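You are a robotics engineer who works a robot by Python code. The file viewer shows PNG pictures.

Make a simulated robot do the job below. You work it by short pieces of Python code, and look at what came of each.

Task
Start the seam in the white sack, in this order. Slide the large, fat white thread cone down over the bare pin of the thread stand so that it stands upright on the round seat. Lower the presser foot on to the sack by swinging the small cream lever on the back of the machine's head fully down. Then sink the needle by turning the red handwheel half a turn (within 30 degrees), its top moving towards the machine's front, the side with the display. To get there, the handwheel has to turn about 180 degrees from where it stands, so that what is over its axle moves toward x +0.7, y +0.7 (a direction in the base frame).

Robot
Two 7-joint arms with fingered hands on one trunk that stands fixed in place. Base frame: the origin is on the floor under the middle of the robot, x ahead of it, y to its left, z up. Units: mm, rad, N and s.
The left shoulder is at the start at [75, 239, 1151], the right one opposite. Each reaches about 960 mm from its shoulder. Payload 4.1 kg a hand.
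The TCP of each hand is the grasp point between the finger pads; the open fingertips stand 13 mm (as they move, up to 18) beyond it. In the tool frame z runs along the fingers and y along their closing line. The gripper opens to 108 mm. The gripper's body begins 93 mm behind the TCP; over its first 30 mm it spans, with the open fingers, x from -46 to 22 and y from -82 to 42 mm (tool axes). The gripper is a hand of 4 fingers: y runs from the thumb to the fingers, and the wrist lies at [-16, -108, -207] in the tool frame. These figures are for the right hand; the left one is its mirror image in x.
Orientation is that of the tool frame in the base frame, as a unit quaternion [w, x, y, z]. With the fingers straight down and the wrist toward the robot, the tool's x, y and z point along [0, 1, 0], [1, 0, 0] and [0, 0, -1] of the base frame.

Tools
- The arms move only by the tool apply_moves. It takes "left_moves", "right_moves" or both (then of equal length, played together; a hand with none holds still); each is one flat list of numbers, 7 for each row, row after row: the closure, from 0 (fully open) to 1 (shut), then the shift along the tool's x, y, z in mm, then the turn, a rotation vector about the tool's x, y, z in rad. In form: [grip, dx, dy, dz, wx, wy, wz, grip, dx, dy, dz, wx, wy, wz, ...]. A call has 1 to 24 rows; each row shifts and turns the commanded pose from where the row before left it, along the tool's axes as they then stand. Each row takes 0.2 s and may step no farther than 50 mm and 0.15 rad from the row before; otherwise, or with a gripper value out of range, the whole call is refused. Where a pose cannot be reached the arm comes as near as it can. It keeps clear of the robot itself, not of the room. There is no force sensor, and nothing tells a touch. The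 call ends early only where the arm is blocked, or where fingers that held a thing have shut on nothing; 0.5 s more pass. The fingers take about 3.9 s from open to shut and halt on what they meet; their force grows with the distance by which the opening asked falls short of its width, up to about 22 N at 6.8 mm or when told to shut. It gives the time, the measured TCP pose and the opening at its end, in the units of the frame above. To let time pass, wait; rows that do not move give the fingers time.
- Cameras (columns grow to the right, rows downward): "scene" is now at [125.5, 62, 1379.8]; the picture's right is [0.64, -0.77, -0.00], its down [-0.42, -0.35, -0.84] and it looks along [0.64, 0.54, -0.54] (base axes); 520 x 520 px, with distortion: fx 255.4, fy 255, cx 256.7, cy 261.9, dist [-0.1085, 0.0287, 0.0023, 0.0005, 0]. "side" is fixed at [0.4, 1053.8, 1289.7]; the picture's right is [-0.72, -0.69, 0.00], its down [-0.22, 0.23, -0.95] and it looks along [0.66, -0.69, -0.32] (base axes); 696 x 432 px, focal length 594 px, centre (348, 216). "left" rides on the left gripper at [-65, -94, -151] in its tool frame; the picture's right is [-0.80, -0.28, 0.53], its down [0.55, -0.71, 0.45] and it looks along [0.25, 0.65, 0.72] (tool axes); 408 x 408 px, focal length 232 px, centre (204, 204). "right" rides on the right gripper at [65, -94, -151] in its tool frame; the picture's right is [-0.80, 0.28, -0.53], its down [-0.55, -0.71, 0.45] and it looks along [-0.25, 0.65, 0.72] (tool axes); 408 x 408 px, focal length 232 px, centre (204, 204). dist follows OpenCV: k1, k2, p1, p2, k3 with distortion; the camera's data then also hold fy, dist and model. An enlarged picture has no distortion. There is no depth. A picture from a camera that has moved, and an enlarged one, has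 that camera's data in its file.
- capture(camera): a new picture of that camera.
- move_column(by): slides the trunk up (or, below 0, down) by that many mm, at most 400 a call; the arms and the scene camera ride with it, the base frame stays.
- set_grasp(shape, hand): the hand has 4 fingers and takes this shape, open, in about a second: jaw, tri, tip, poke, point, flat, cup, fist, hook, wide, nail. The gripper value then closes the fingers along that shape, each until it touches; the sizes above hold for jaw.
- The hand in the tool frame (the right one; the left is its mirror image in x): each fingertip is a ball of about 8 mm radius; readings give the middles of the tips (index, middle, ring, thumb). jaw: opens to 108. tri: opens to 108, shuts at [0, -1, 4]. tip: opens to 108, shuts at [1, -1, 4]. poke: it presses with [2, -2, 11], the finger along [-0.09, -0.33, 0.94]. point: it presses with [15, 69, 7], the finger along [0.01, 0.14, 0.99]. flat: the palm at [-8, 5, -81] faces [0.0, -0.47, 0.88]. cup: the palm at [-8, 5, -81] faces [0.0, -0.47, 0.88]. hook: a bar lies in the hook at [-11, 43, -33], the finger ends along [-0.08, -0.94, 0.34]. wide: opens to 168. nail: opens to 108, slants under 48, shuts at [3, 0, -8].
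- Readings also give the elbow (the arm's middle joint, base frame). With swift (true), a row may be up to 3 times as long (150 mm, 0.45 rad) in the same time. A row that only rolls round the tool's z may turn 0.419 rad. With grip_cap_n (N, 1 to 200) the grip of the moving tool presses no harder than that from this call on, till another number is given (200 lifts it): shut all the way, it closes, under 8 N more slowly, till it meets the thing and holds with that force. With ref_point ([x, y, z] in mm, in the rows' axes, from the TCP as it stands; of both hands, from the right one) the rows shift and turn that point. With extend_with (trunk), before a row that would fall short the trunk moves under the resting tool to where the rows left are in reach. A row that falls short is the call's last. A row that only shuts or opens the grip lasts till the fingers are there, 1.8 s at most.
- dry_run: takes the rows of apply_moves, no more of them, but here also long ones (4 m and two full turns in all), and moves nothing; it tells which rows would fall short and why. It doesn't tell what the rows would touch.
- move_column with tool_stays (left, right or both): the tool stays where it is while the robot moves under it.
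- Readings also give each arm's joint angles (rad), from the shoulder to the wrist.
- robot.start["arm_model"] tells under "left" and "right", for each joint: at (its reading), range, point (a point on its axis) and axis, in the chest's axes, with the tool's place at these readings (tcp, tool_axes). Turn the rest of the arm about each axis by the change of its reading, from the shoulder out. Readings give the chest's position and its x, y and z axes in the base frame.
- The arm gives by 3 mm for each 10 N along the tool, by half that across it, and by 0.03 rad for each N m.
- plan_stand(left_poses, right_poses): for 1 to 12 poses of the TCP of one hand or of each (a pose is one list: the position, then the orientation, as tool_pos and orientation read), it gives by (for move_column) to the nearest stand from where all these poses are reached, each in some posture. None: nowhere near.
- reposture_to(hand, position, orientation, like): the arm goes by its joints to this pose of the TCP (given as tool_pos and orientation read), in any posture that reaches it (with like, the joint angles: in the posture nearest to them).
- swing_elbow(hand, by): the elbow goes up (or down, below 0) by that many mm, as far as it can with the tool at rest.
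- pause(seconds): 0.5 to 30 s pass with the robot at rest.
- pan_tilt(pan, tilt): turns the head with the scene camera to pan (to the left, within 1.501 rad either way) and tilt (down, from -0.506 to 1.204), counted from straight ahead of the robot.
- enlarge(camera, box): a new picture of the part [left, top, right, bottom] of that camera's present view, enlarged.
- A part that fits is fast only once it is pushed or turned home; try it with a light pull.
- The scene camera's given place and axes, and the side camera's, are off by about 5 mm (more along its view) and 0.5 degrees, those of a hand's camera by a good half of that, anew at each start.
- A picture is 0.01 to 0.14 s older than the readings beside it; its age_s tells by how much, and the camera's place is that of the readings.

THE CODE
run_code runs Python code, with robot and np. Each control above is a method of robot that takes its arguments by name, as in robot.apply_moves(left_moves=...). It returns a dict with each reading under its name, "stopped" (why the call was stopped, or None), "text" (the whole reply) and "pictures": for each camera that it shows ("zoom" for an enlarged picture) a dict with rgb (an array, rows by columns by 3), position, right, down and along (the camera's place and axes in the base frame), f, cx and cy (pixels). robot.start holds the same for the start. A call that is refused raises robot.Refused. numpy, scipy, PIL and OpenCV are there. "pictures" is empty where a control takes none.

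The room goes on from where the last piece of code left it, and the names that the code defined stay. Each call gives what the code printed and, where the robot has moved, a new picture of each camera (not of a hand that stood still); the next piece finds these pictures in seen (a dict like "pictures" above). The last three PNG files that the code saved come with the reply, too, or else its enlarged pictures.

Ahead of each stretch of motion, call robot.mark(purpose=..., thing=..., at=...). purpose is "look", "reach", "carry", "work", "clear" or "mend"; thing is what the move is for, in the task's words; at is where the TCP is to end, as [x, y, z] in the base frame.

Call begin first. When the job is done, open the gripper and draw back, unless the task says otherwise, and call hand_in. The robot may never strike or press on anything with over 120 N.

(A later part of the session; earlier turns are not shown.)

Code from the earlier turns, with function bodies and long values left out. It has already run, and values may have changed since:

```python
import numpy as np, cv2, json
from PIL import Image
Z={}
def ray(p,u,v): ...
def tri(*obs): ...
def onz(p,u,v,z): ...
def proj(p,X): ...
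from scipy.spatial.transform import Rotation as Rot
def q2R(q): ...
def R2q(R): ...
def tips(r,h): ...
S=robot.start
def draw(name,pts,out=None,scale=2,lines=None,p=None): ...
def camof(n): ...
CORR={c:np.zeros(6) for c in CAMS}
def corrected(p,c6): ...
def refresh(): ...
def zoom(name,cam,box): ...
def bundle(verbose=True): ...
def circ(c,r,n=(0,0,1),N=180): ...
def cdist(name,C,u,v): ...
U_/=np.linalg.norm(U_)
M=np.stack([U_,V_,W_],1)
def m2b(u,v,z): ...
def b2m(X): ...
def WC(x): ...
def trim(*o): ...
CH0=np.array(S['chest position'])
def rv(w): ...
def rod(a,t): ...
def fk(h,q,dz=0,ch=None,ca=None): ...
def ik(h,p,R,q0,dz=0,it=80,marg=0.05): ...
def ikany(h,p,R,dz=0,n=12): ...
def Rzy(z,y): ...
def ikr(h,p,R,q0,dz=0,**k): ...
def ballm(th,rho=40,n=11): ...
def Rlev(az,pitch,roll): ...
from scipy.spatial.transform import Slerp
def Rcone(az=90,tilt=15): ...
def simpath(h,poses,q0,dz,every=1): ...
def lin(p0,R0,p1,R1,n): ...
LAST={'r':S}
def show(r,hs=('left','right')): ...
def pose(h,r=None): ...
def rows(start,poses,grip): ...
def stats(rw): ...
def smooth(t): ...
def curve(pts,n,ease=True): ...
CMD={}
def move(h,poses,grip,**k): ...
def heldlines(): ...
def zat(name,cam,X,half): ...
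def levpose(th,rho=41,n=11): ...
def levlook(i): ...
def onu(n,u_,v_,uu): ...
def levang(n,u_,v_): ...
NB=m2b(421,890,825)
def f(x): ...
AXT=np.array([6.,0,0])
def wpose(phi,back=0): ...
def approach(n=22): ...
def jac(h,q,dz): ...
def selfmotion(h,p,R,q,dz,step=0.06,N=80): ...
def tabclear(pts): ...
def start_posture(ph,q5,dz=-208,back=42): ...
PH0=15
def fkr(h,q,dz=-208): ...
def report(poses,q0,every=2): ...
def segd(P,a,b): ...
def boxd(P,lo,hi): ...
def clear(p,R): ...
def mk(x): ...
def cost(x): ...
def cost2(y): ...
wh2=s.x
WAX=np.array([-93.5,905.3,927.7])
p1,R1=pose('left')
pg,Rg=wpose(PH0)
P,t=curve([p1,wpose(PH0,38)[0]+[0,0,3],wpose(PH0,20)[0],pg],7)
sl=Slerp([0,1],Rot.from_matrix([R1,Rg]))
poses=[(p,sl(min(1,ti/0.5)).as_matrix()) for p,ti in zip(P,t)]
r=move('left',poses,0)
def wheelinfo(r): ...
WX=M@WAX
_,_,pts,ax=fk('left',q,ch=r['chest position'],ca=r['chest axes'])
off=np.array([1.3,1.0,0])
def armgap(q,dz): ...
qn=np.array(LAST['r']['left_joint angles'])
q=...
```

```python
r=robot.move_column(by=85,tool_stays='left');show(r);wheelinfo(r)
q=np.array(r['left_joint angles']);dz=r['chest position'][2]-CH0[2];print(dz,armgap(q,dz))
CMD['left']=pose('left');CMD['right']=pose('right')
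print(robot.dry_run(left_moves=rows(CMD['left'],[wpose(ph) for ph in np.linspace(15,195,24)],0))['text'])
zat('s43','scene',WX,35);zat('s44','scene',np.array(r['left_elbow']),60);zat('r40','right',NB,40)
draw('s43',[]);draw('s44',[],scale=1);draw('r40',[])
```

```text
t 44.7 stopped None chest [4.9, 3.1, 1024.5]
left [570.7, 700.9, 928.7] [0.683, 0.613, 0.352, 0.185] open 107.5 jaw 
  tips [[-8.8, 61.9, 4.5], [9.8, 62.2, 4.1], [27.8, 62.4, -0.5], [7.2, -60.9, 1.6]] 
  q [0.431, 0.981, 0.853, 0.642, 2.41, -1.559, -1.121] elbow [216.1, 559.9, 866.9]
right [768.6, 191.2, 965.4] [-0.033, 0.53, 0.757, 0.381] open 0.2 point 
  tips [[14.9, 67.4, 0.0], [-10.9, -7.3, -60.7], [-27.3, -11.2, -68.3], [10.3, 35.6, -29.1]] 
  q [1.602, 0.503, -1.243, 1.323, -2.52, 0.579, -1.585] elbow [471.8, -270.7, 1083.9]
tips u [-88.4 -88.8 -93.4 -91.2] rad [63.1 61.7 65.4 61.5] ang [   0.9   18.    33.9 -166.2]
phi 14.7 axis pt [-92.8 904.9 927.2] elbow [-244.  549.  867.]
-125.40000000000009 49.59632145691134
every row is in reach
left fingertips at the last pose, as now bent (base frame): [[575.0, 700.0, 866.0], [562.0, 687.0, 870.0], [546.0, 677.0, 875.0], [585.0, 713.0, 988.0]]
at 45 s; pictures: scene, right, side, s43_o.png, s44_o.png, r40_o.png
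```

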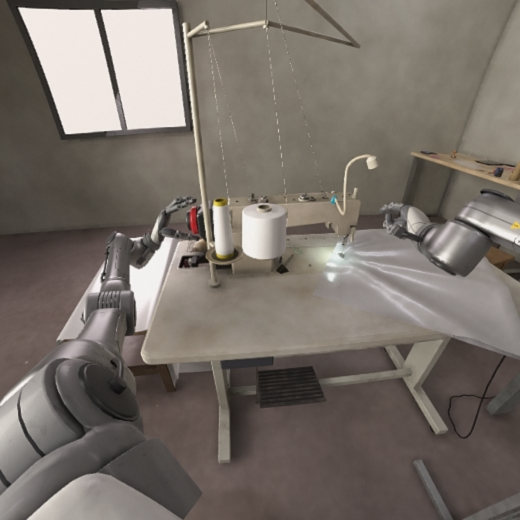

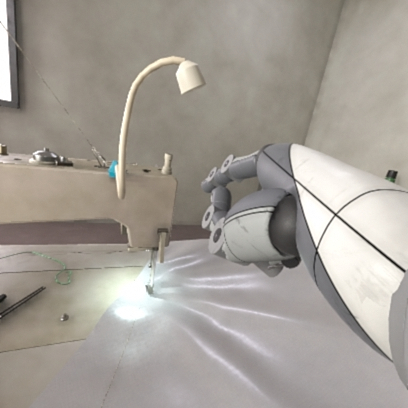

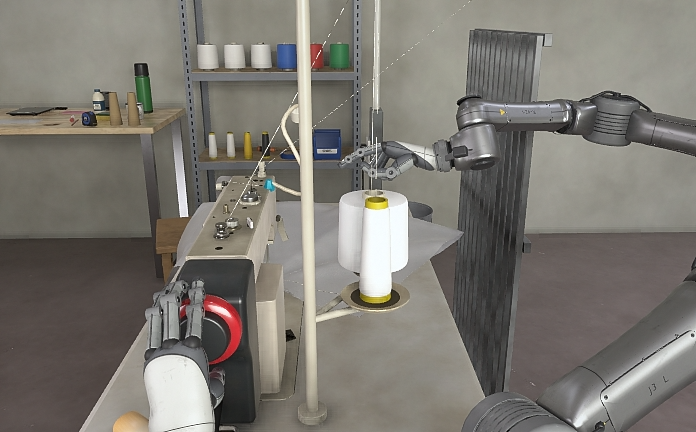

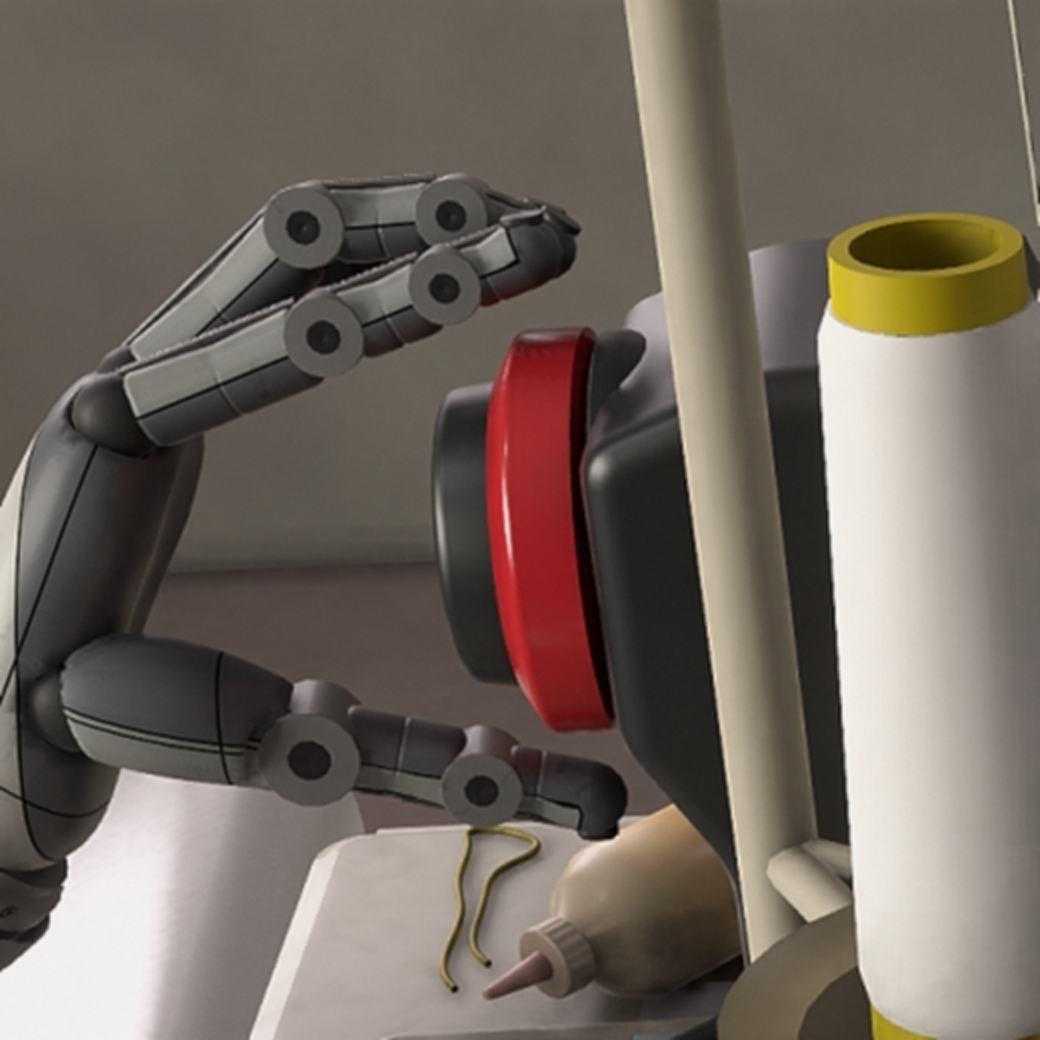

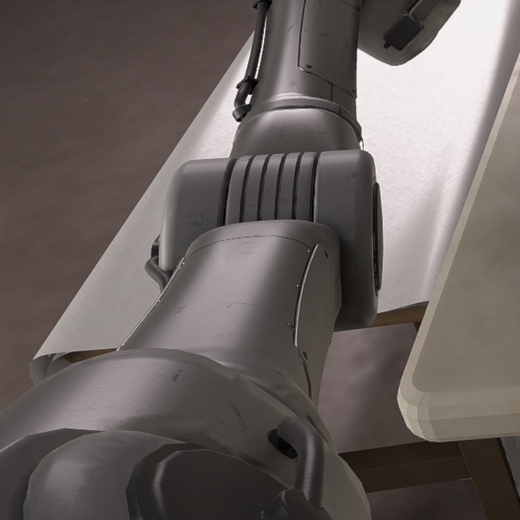

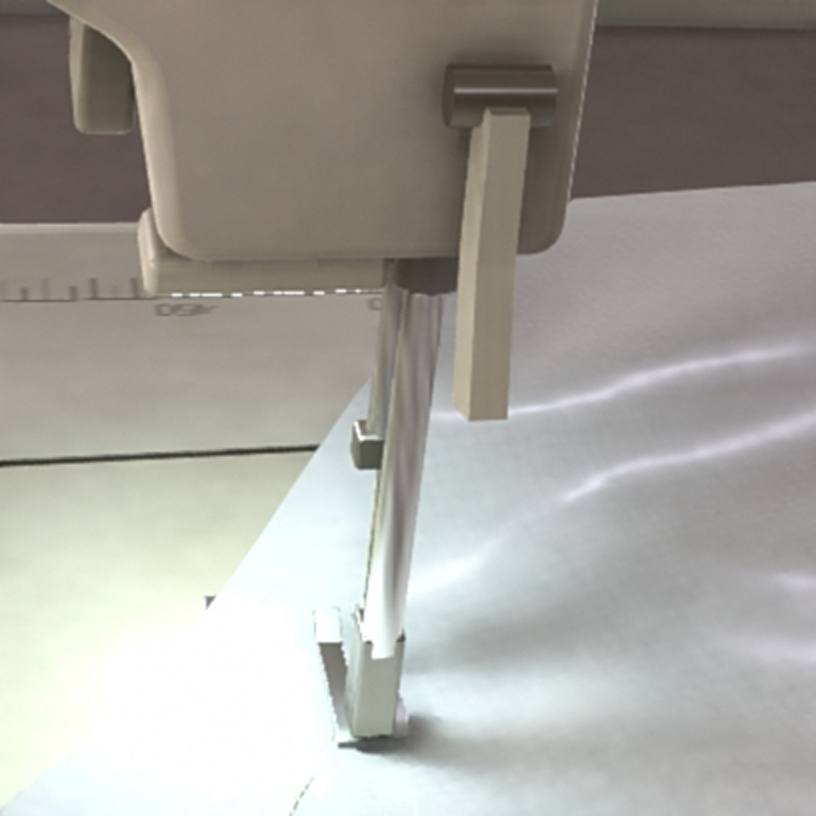

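```python
WAX=np.array([-94.3,905.3,927.7])
r=move('left',[wpose(15),wpose(15)],[0.05,1]);wheelinfo(r)
zat('s45','scene',WX,35);zat('l45','left',WX,110);zat('d45','side',WX,70)
draw('s45',[]);draw('l45',[]);draw('d45',[])
```

```text
rows 2 steps [2. 0.] turn max 0.005
t 46.8 stopped None chest [4.9, 3.3, 1024.6]
left [570.0, 702.7, 928.2] [0.685, 0.612, 0.353, 0.178] open 87.7 jaw 
  tips [[-10.4, 46.9, 5.2], [9.5, 49.0, 3.7], [26.5, 43.5, -0.4], [5.5, -49.9, 3.5]] 
  q [0.442, 0.991, 0.853, 0.618, 2.403, -1.573, -1.112] elbow [217.0, 562.1, 872.7]
  err [ 0.   0.5 -1.1] [-0.36  0.22 -0.41]
tips u [-89.5 -90.8 -94.8 -91.1] rad [48.6 48.2 47.5 50.9] ang [  -3.6   20.3   41.8 -164.7]
phi 15.4 axis pt [-94.6 905.6 926.6] elbow [-244.  551.  873.]
at 47 s; pictures: scene, left, side, s45_o.png, l45_o.png, d45_o.png
```

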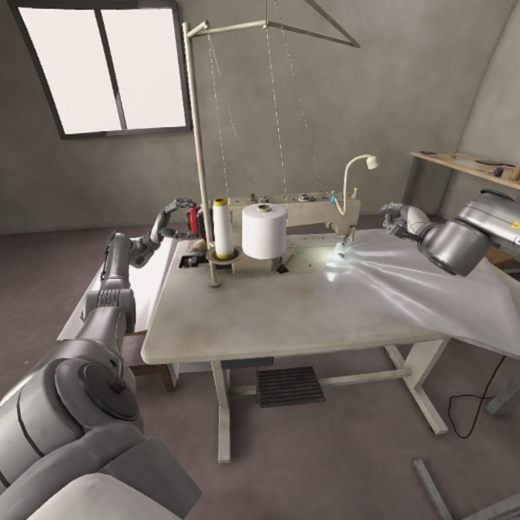

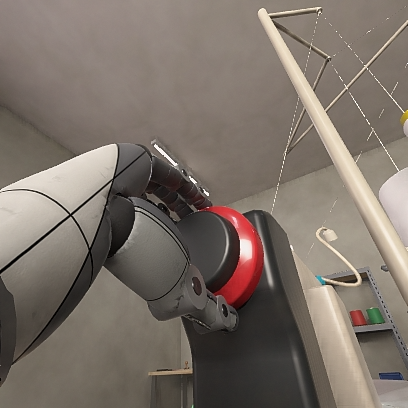

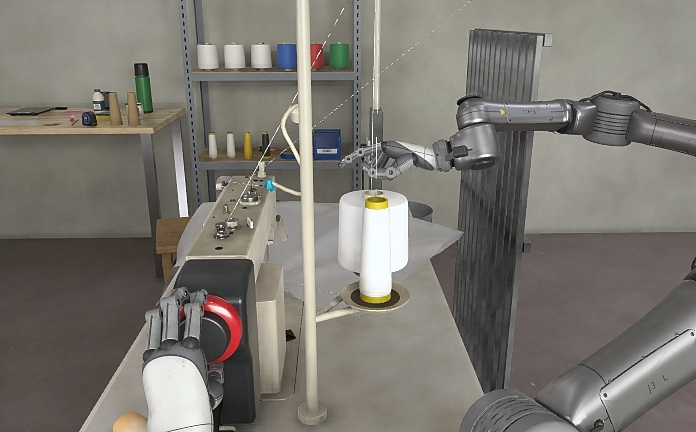

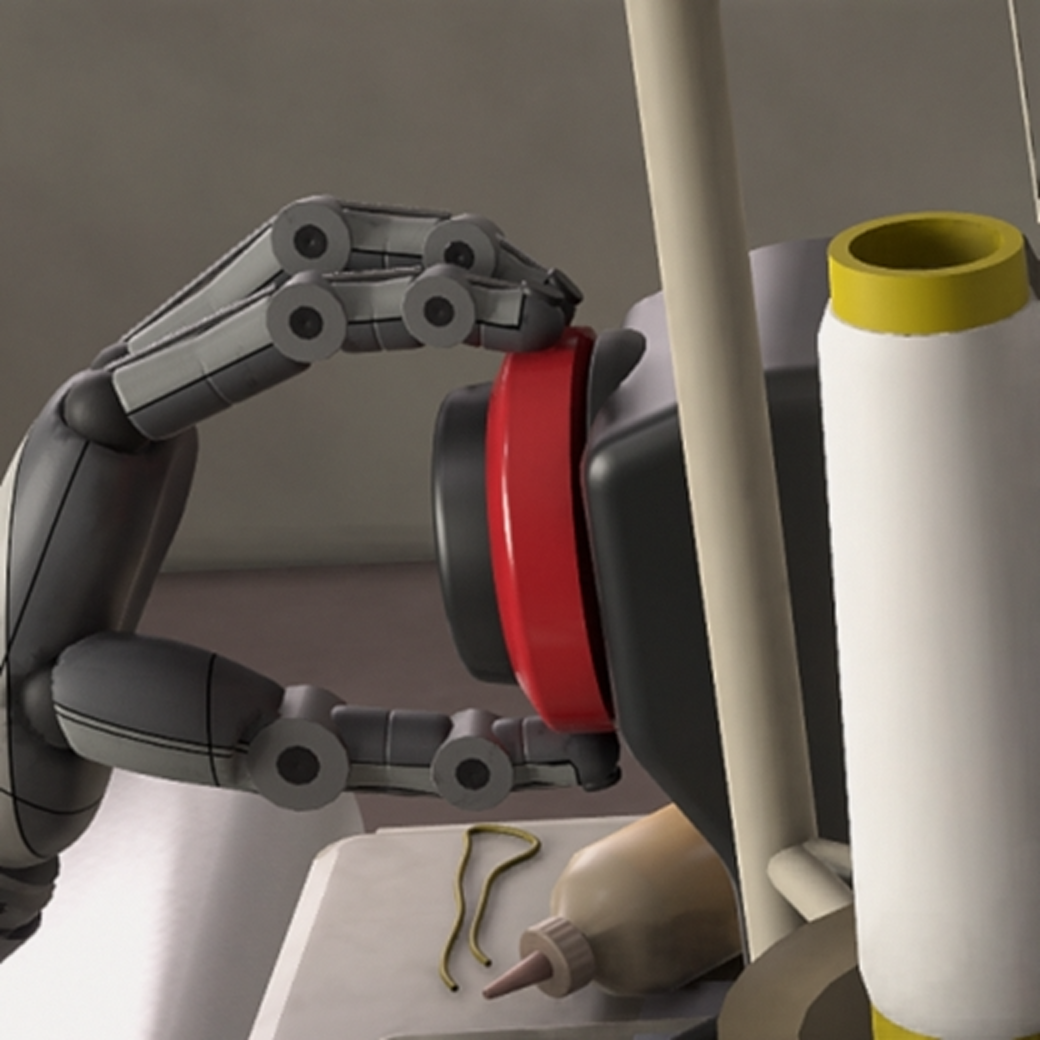

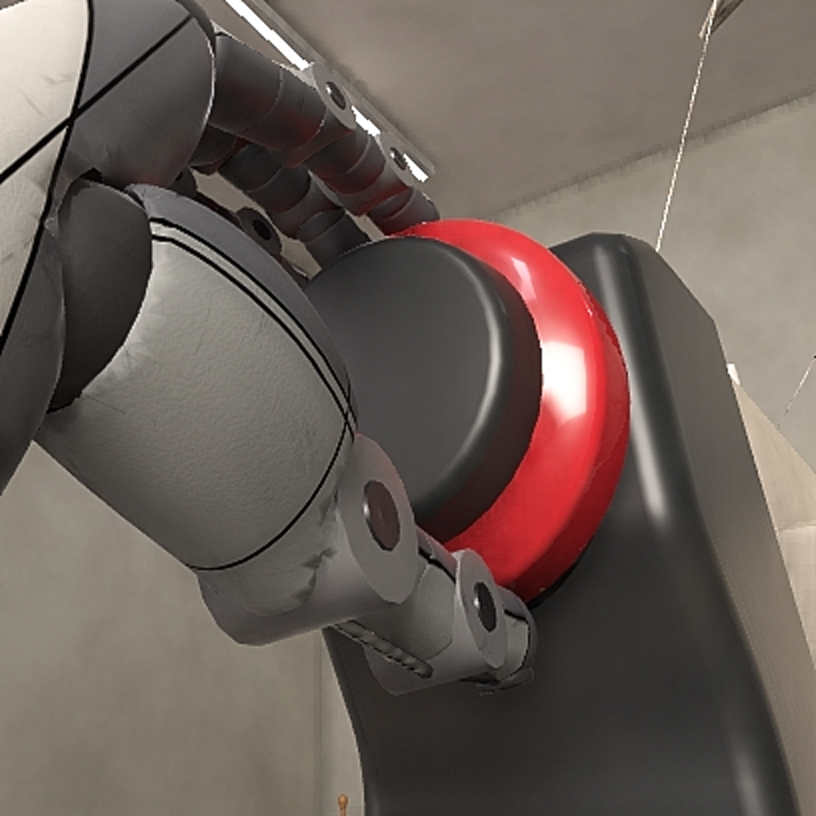

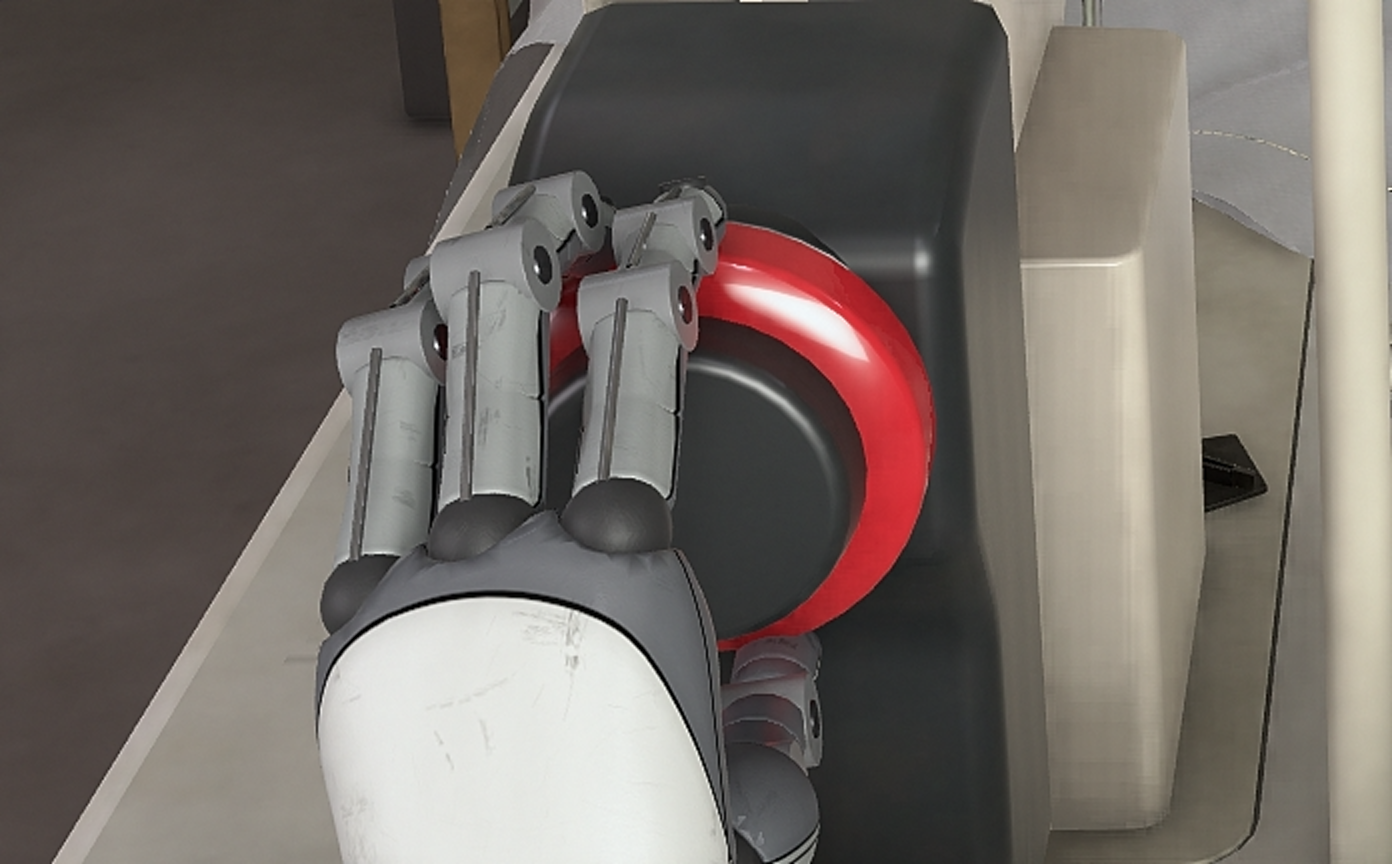

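```python
NC=m2b(421,905,795)
zat('s50','scene',NC,22);zat('r50','right',NC,34)
robot.mark(purpose='work',thing='red handwheel',at=[float(x) for x in wpose(195)[0]])
WAX=np.array([-94.3,905.3,927.2])
r=move('left',[wpose(ph) for ph in [20]+list(np.linspace(27,105,11))],1);wheelinfo(r)
q=np.array(r['left_joint angles']);dz=r['chest position'][2]-CH0[2];print(dz,armgap(q,dz))
zat('s51','scene',NC,22);zat('r51','right',NC,34)
zat('s46','scene',WX,35);zat('d46','side',WX,70)
def side_by_side(names,out):
    ims=[cv2.resize(Z[n]['rgb'],(520,520),interpolation=cv2.INTER_CUBIC) for n in names];Image.fromarray(np.hstack(ims)).save(out+'.png')
draw('s46',[],scale=1);side_by_side(['s50','s51'],'ns');side_by_side(['r50','r51'],'nr')
```

```text
rows 12 steps [0. 1. 1. 1. 1. 1. 1. 1. 1. 1. 1. 1.] turn max 0.136
t 49.7 stopped None chest [4.6, 3.5, 1024.2]
left [574.7, 706.4, 931.5] [0.612, 0.182, 0.682, -0.356] open 86.2 jaw 
  tips [[-8.7, 45.8, 3.3], [10.1, 48.2, 3.9], [26.3, 42.6, -1.0], [5.4, -50.6, 2.5]] 
  q [-0.295, 1.401, 0.414, 1.442, 2.44, -0.508, 0.737] elbow [45.3, 616.5, 973.1]
  err [-0.5 -1.  -1.5] [-0.3   0.05 -0.08]
tips u [-90.5 -89.9 -94.7 -91.5] rad [47.  47.9 47.4 51.3] ang [ 89.2 112.2 132.9 -76. ]
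phi 105.2 axis pt [-93.9 904.2 925.7] elbow [-404.  468.  973.]
-125.70000000000005 171.3799106903897
at 50 s; pictures: scene, left, side, s46_o.png, ns.png, nr.png
```

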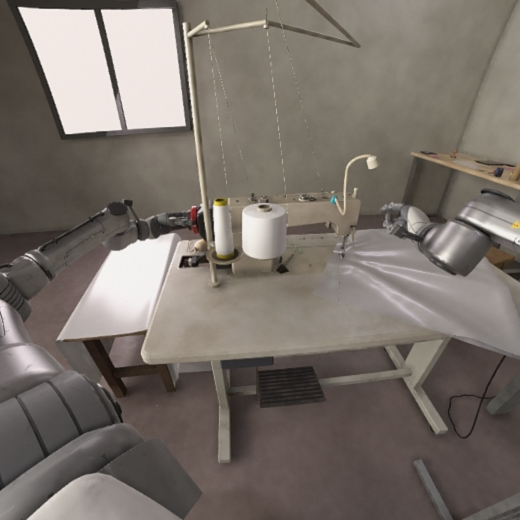

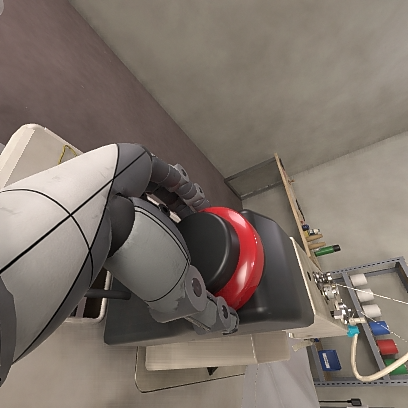

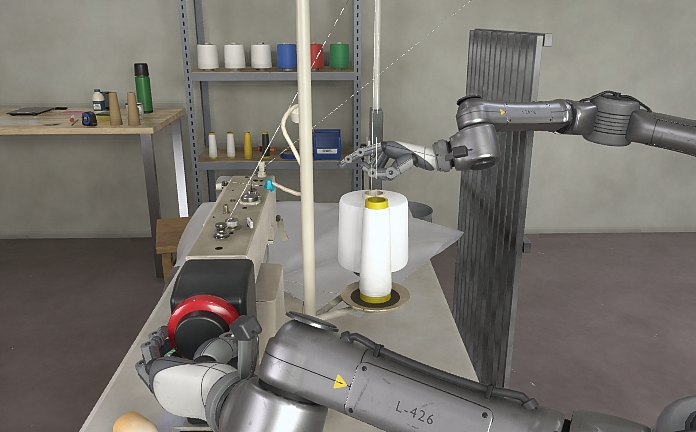

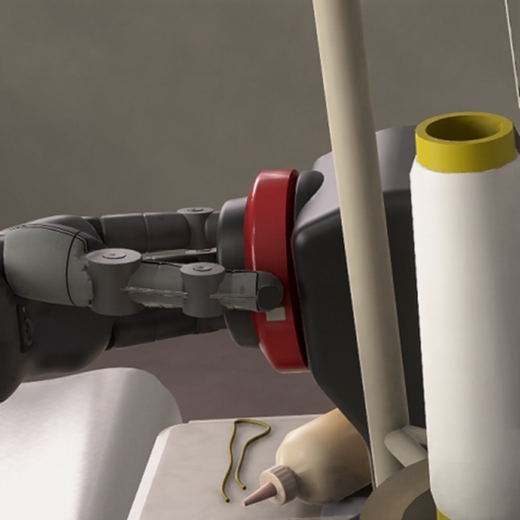

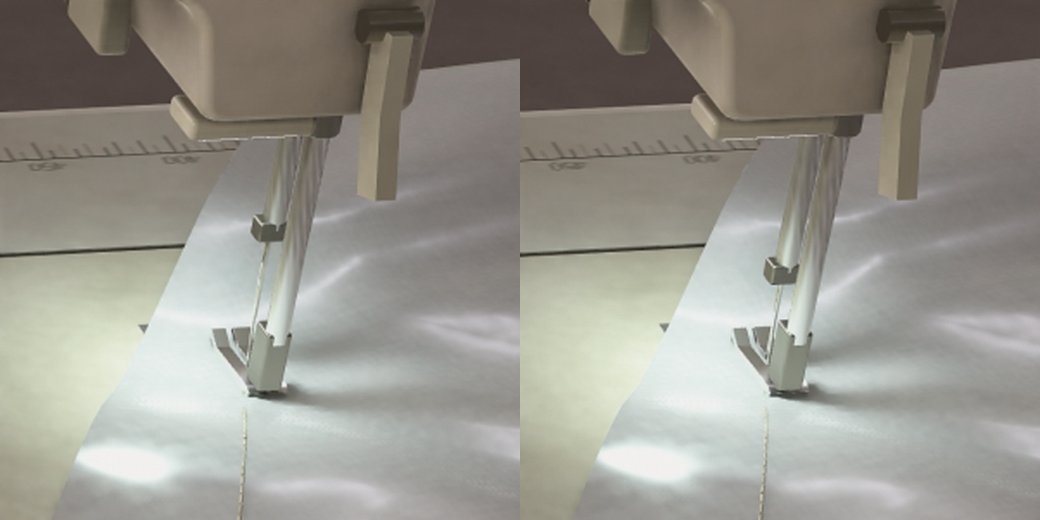

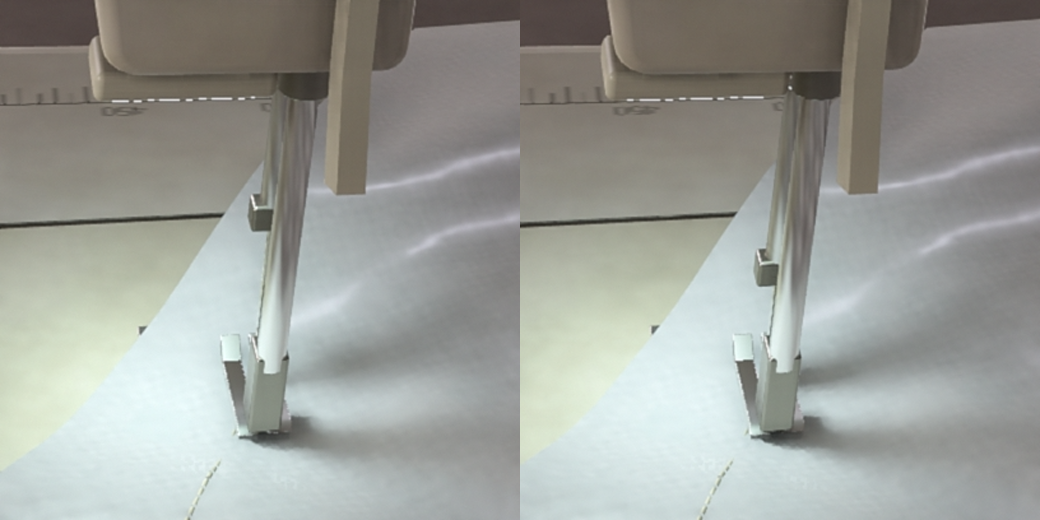

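```python
def rimang(n,u_,v_,R_=44):
    c,d=ray(n,u_,v_);c=b2m(c)-[0,905.3,926.8];d=b2m(d)
    a=d[1]**2+d[2]**2;b=2*(c[1]*d[1]+c[2]*d[2]);cc=c[1]**2+c[2]**2-R_**2
    t=(-b-np.sqrt(max(b*b-4*a*cc,0)))/(2*a);X=c+t*d;return X.round(1),np.degrees(np.arctan2(X[1],X[2])).round(1)
print('mark lower edge',rimang('s46',276,320))
WAX=np.array([-94.3,905.3,927.4])
ps=[wpose(ph) for ph in list(np.linspace(112,190,11))+[195]]
d=robot.dry_run(left_moves=rows(CMD['left'],ps,1));print(d['text'])
if 'every row' in d['text']:
    r=move('left',ps,1);wheelinfo(r)
    zat('s52','scene',NC,22);zat('r52','right',NC,34)
    zat('s47','scene',WX,35);zat('l47','left',WX,110)
    draw('s47',[]);side_by_side(['s50','s51','s52'],'ns');draw('l47',[])
```

```text
mark lower edge (array([-86.8, -43.9,  -2.7]), np.float64(-93.5))
every row is in reach
left fingertips at the last pose, as now bent (base frame): [[576.0, 703.0, 880.0], [564.0, 690.0, 883.0], [550.0, 682.0, 892.0], [584.0, 711.0, 978.0]]
rows 12 steps [1. 1. 1. 1. 1. 1. 1. 1. 1. 1. 1. 1.] turn max 0.136
t 52.6 stopped None chest [3.9, 2.1, 1027.2]
left [576.9, 710.3, 924.9] [-0.181, 0.354, -0.615, 0.682] open 87.2 jaw 
  tips [[-6.9, 47.5, 4.7], [9.9, 48.9, 4.3], [27.6, 43.8, 1.0], [5.1, -49.6, 3.6]] 
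  q [0.724, 1.429, -0.262, 0.641, 2.171, -1.778, 2.012] elbow [220.7, 596.8, 1031.8]
  err [-1.3 -0.1 -0.9] [ 0.19  0.27 -0.16]
tips u [-90.7 -91.1 -94.4 -91.2] rad [50.2 50.3 50.2 48.4] ang [-179.  -159.7 -138.6   15.3]
phi -164.9 axis pt [-95.1 904.3 926.5] elbow [-266.  578. 1032.]
at 53 s; pictures: scene, left, side, s47_o.png, ns.png, l47_o.png
```

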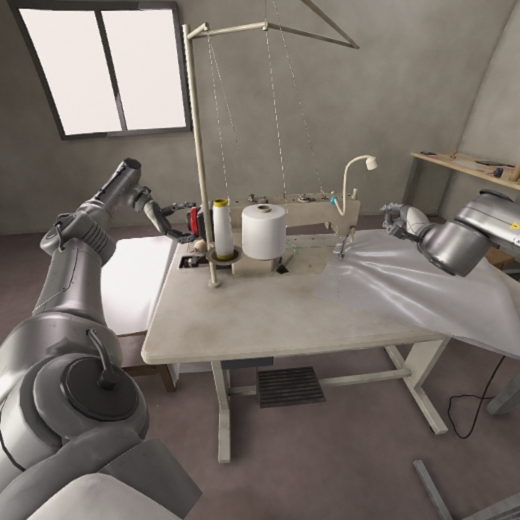

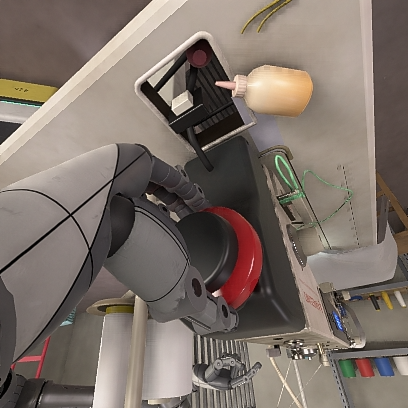

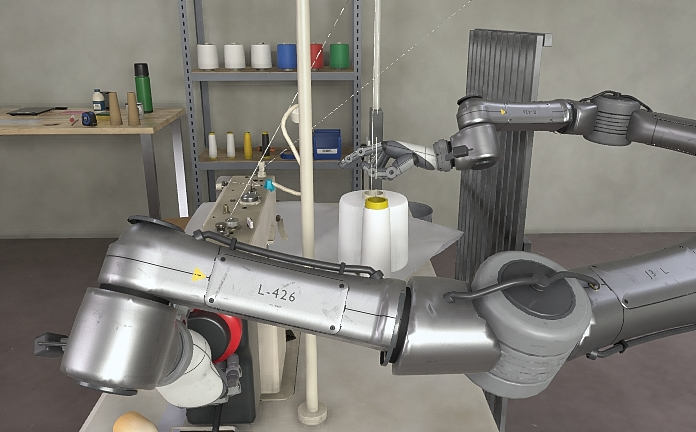

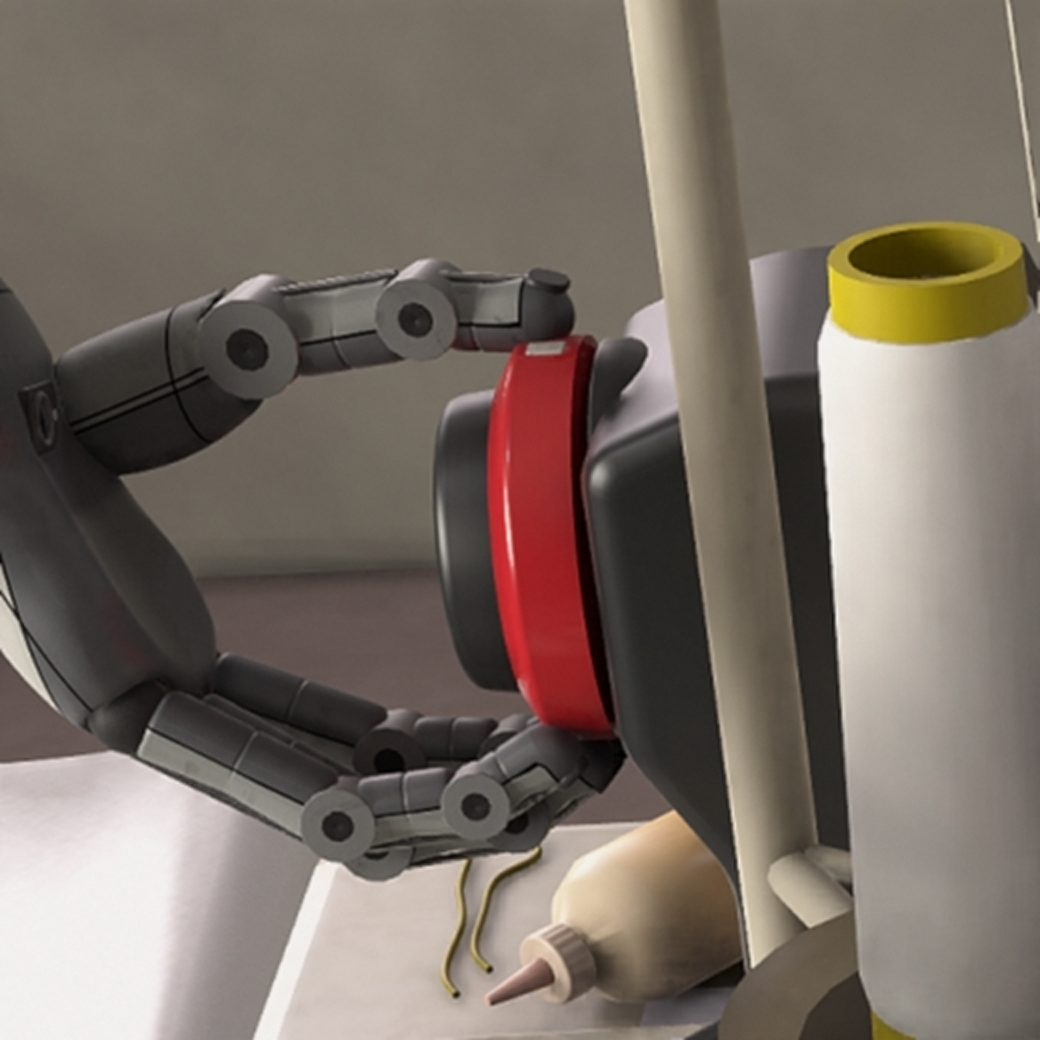

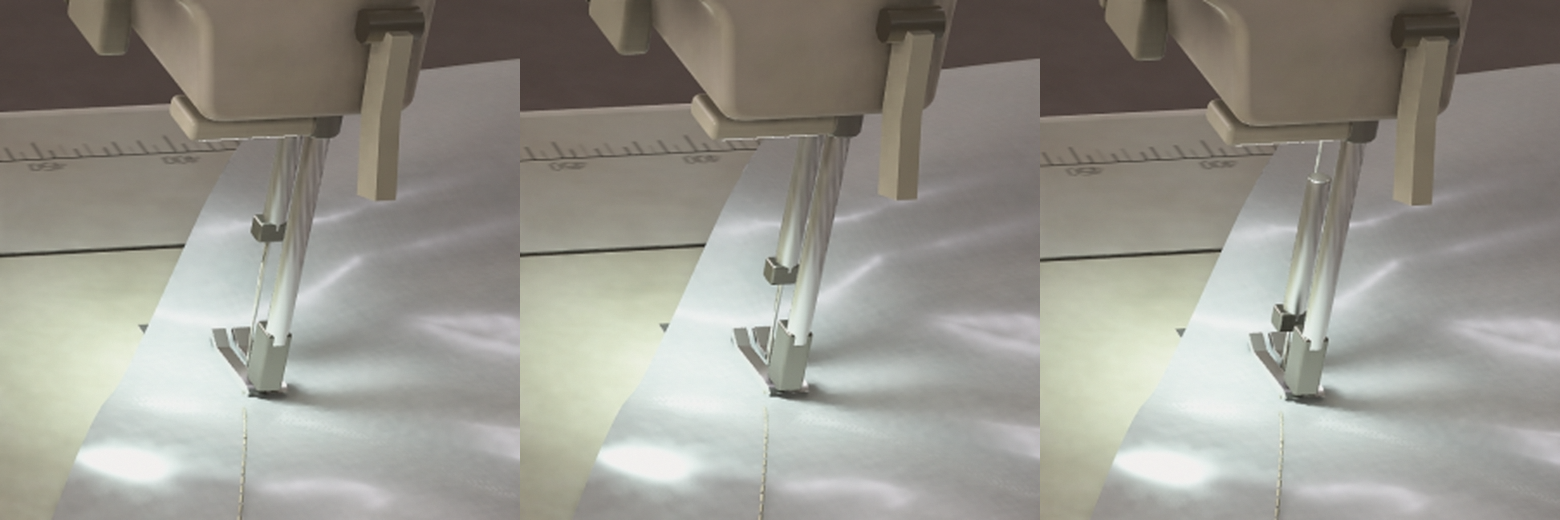

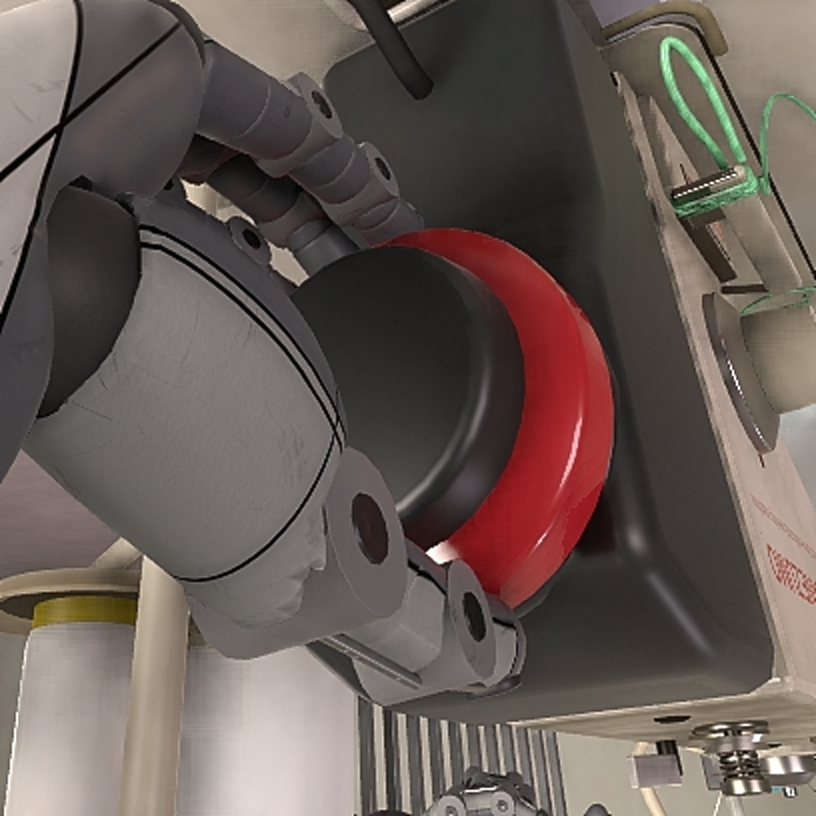

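```python
print('mark near edge',rimang('s47',272,177.5))
p1,R1=CMD['left']
END=m2b(-185,850,950);RE=rv([0,0,0.28])@wpose(180)[1]
P,t=curve([p1,p1-22*U_,p1+m2b(-50,-10,4),END],8)
sl=Slerp([0,1],Rot.from_matrix([R1,RE]))
ps=[(p1,R1)]+[(p,sl(float(np.clip((ti-0.04)/0.96,0,1))).as_matrix()) for p,ti in zip(P,t)]
for p,R in ps[:6]:
    T_=b2m(p+np.array(S['left_fingertips'])@R.T);d_=T_-WAX;print(T_[:,0].round(),np.hypot(d_[:,1],d_[:,2]).round())
d=robot.dry_run(left_moves=rows(CMD['left'],ps,0));print(d['text'])
if 'every row' in d['text']:
    robot.mark(purpose='clear',thing='red handwheel',at=[float(x) for x in END])
    r=move('left',ps,0);show(r,['right'])
    zat('s53','scene',NC,22);zat('s48','scene',WX,35);zat('d48','side',WX,50);zat('d49','side',m2b(423,845,870),36);zat('s49','scene',[564,407,985],50)
    side_by_side(['s48','s49','s53'],'ns');draw('d48',[m2b(-86,905.3,970.8)]);draw('d49',[],scale=1)
```

```text
mark near edge (array([-86.8,  -1.6,  44. ]), np.float64(-2.1))
[-90. -90. -95. -93.] [64. 62. 66. 61.]
[ -99.  -99. -103. -102.] [64. 62. 66. 61.]
[-113. -112. -116. -115.] [64. 63. 66. 61.]
[-131. -129. -132. -133.] [62. 62. 67. 62.]
[-146. -144. -146. -148.] [59. 62. 71. 66.]
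[-159. -156. -157. -160.] [57. 64. 76. 74.]
every row is in reach
left fingertips at the last pose, as now bent (base frame): [[478.0, 734.0, 904.0], [469.0, 719.0, 902.0], [457.0, 706.0, 907.0], [470.0, 723.0, 1001.0]]
rows 9 steps [ 0.  9. 14. 18. 19. 19. 18. 15.  9.] turn max 0.065
t 56.7 stopped None chest [3.7, 2.5, 1027.0]
left [469.3, 728.9, 950.1] [0.357, -0.359, 0.61, -0.609] open 105.5 jaw 
  tips [[-7.7, 61.7, 3.5], [9.8, 61.8, 5.5], [27.2, 63.0, 0.1], [7.6, -60.3, 1.7]] 
  q [-0.984, 1.621, 0.93, 1.375, 2.524, -1.077, 2.025] elbow [5.6, 611.2, 1094.1]
  err [-1.5 -2.6  0.1] [-0.01  0.18 -0.14]
t 56.7 stopped None chest [3.7, 2.5, 1027.0]
right [767.8, 190.9, 966.3] [-0.033, 0.529, 0.758, 0.38] open 0.2 point 
  tips [[14.9, 67.4, 0.0], [-10.9, -7.3, -60.7], [-27.3, -11.2, -68.3], [10.3, 35.6, -29.1]] 
  q [1.602, 0.501, -1.244, 1.319, -2.517, 0.578, -1.587] elbow [473.2, -271.7, 1083.2]
at 57 s; pictures: scene, left, side, ns.png, d48_o.png, d49_o.png
```

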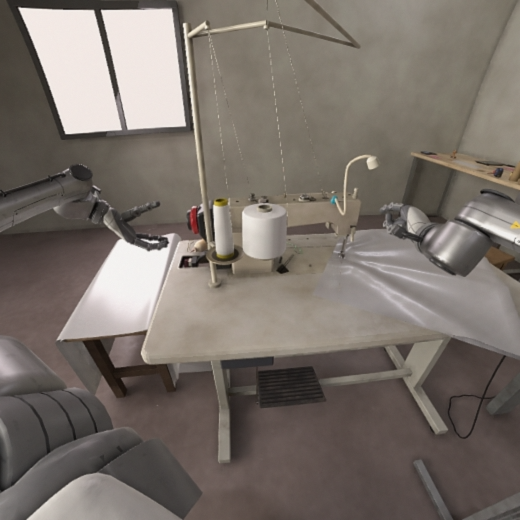

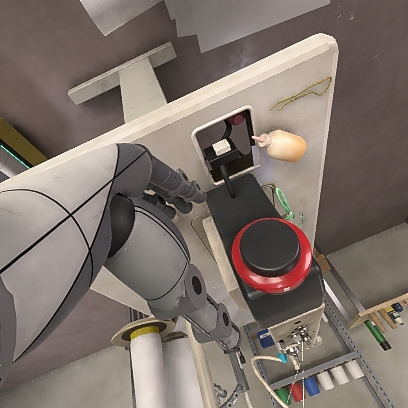

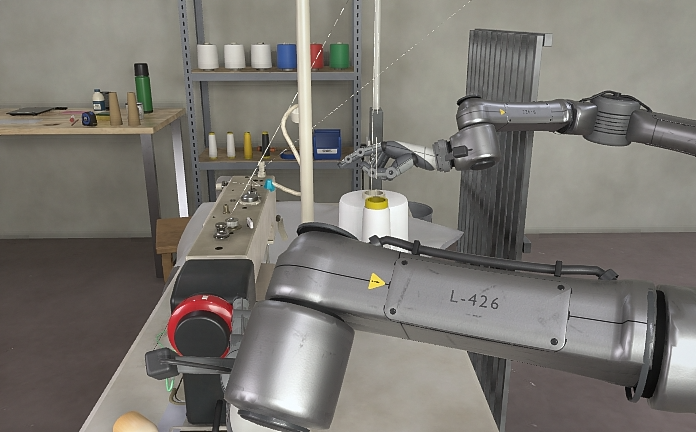

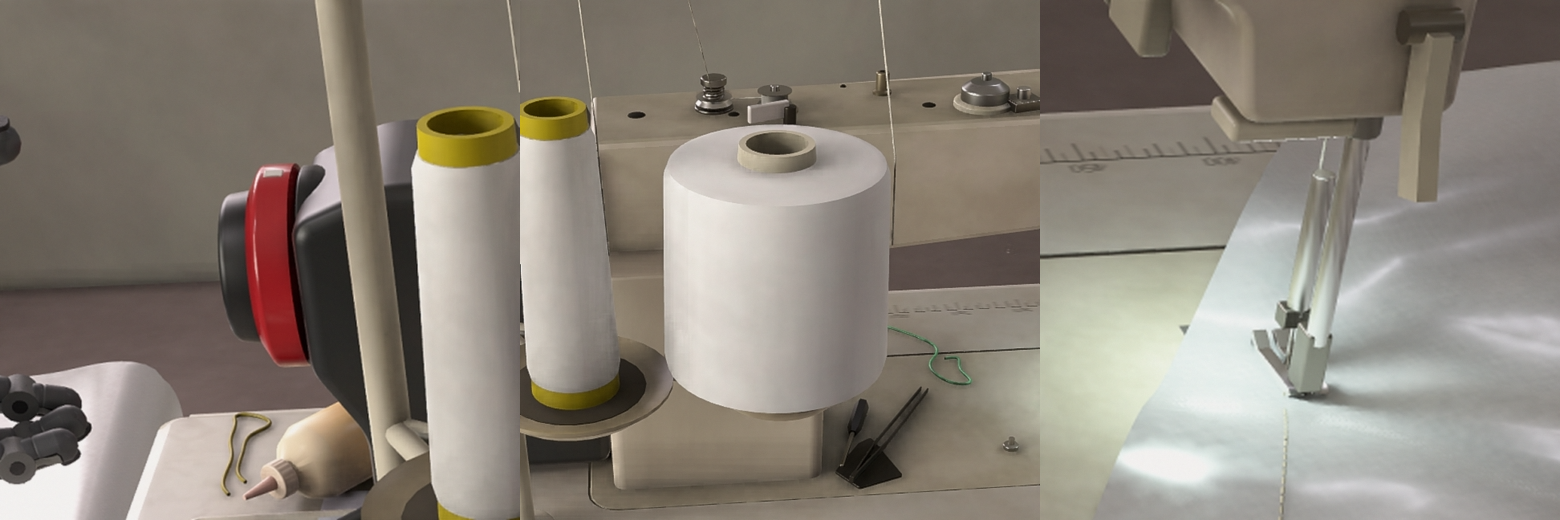

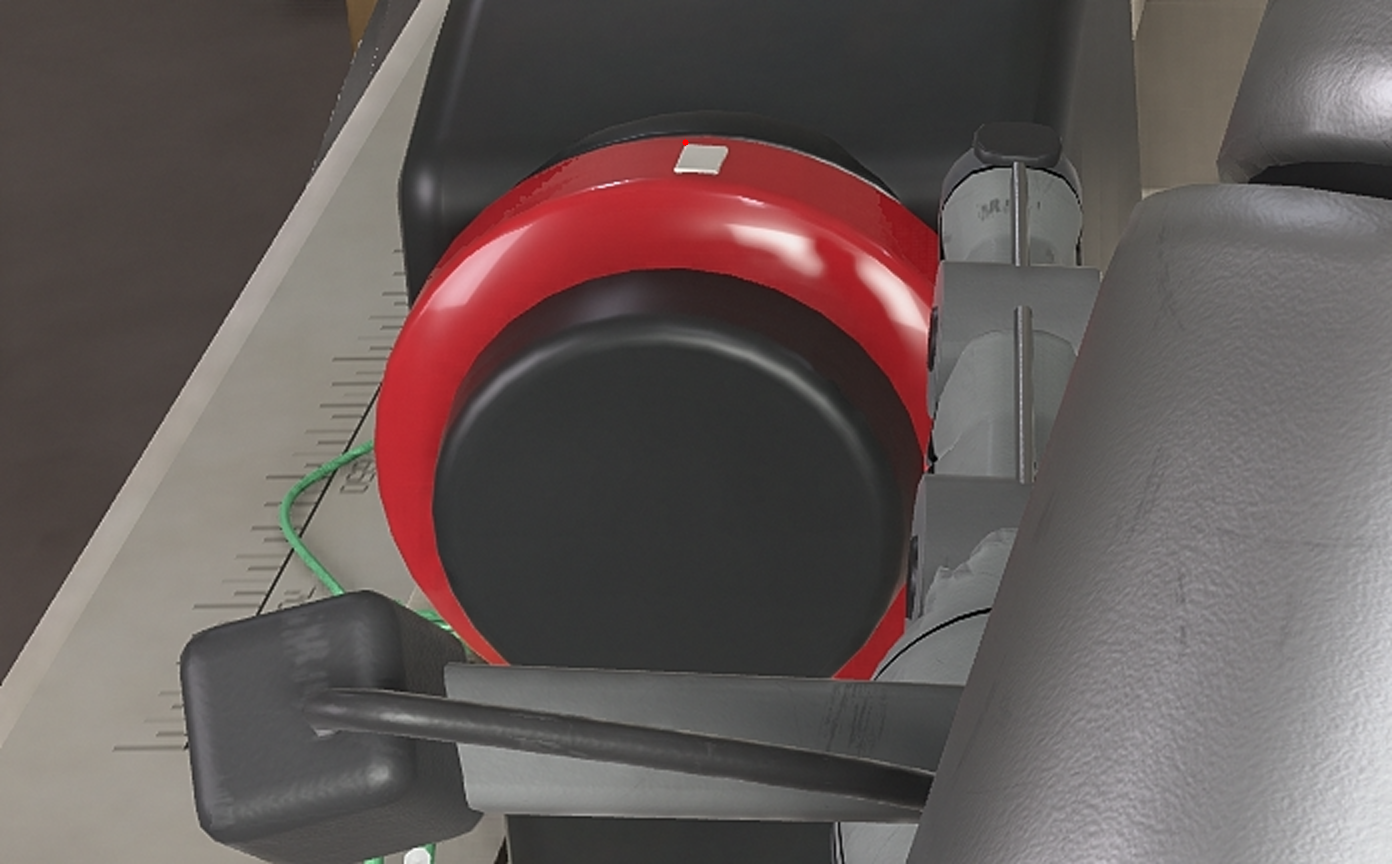

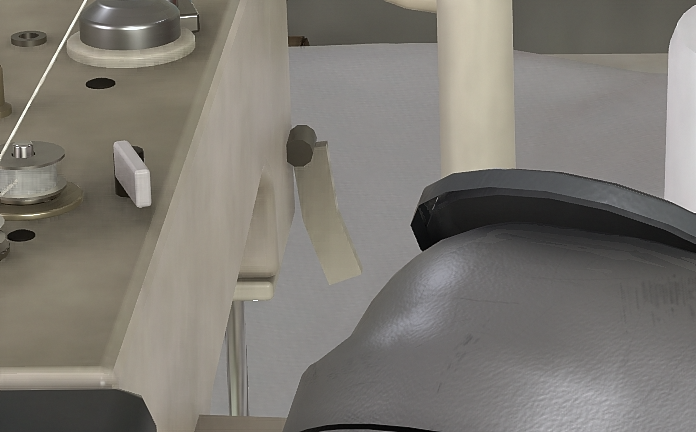

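```python
robot.mark(purpose='clear',thing='small cream presser foot lever',at=[float(x) for x in pose('right')[0]])
r=robot.set_grasp(shape='jaw',hand='right');show(r)
levang('d49',362,273.5)
```

```text
t 57.6 stopped None chest [3.8, 2.5, 1027.0]
left [471.2, 730.3, 949.4] [0.357, -0.359, 0.61, -0.609] open 105.5 jaw 
  tips [[-7.7, 61.7, 3.5], [9.8, 61.8, 5.5], [27.2, 63.0, 0.1], [7.6, -60.3, 1.7]] 
  q [-0.981, 1.623, 0.927, 1.37, 2.525, -1.08, 2.023] elbow [4.8, 614.2, 1092.4]
right [767.9, 190.6, 966.1] [-0.033, 0.529, 0.758, 0.38] open 100.4 jaw 
  tips [[9.3, 61.3, 4.6], [-10.1, 52.1, 5.3], [-28.2, 54.0, 2.4], [-8.0, -58.3, 2.5]] 
  q [1.602, 0.503, -1.244, 1.319, -2.517, 0.578, -1.587] elbow [473.7, -269.6, 1084.7]
[419.  842.1 851.6] r 51.2 ang 70.7
at 58 s; pictures: scene, right, left, side
```

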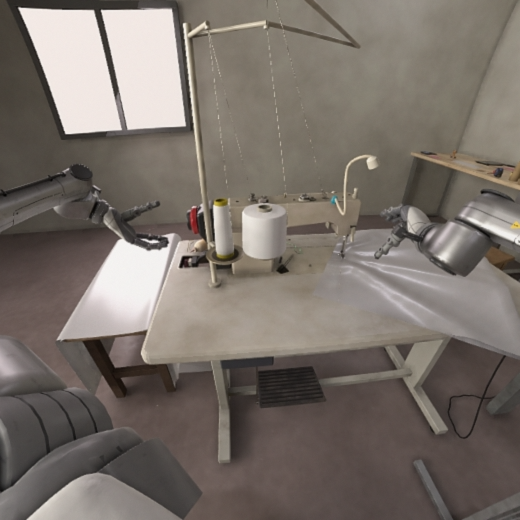

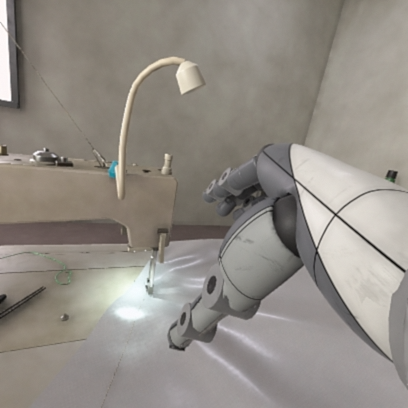

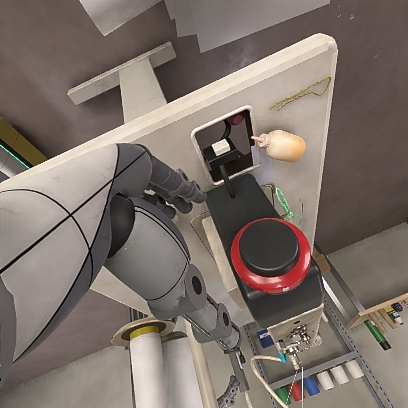

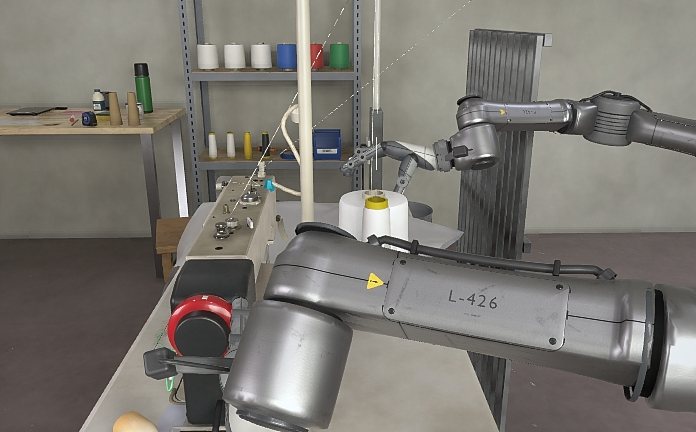

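Request:
hand_in()

```text
Handed in.
```

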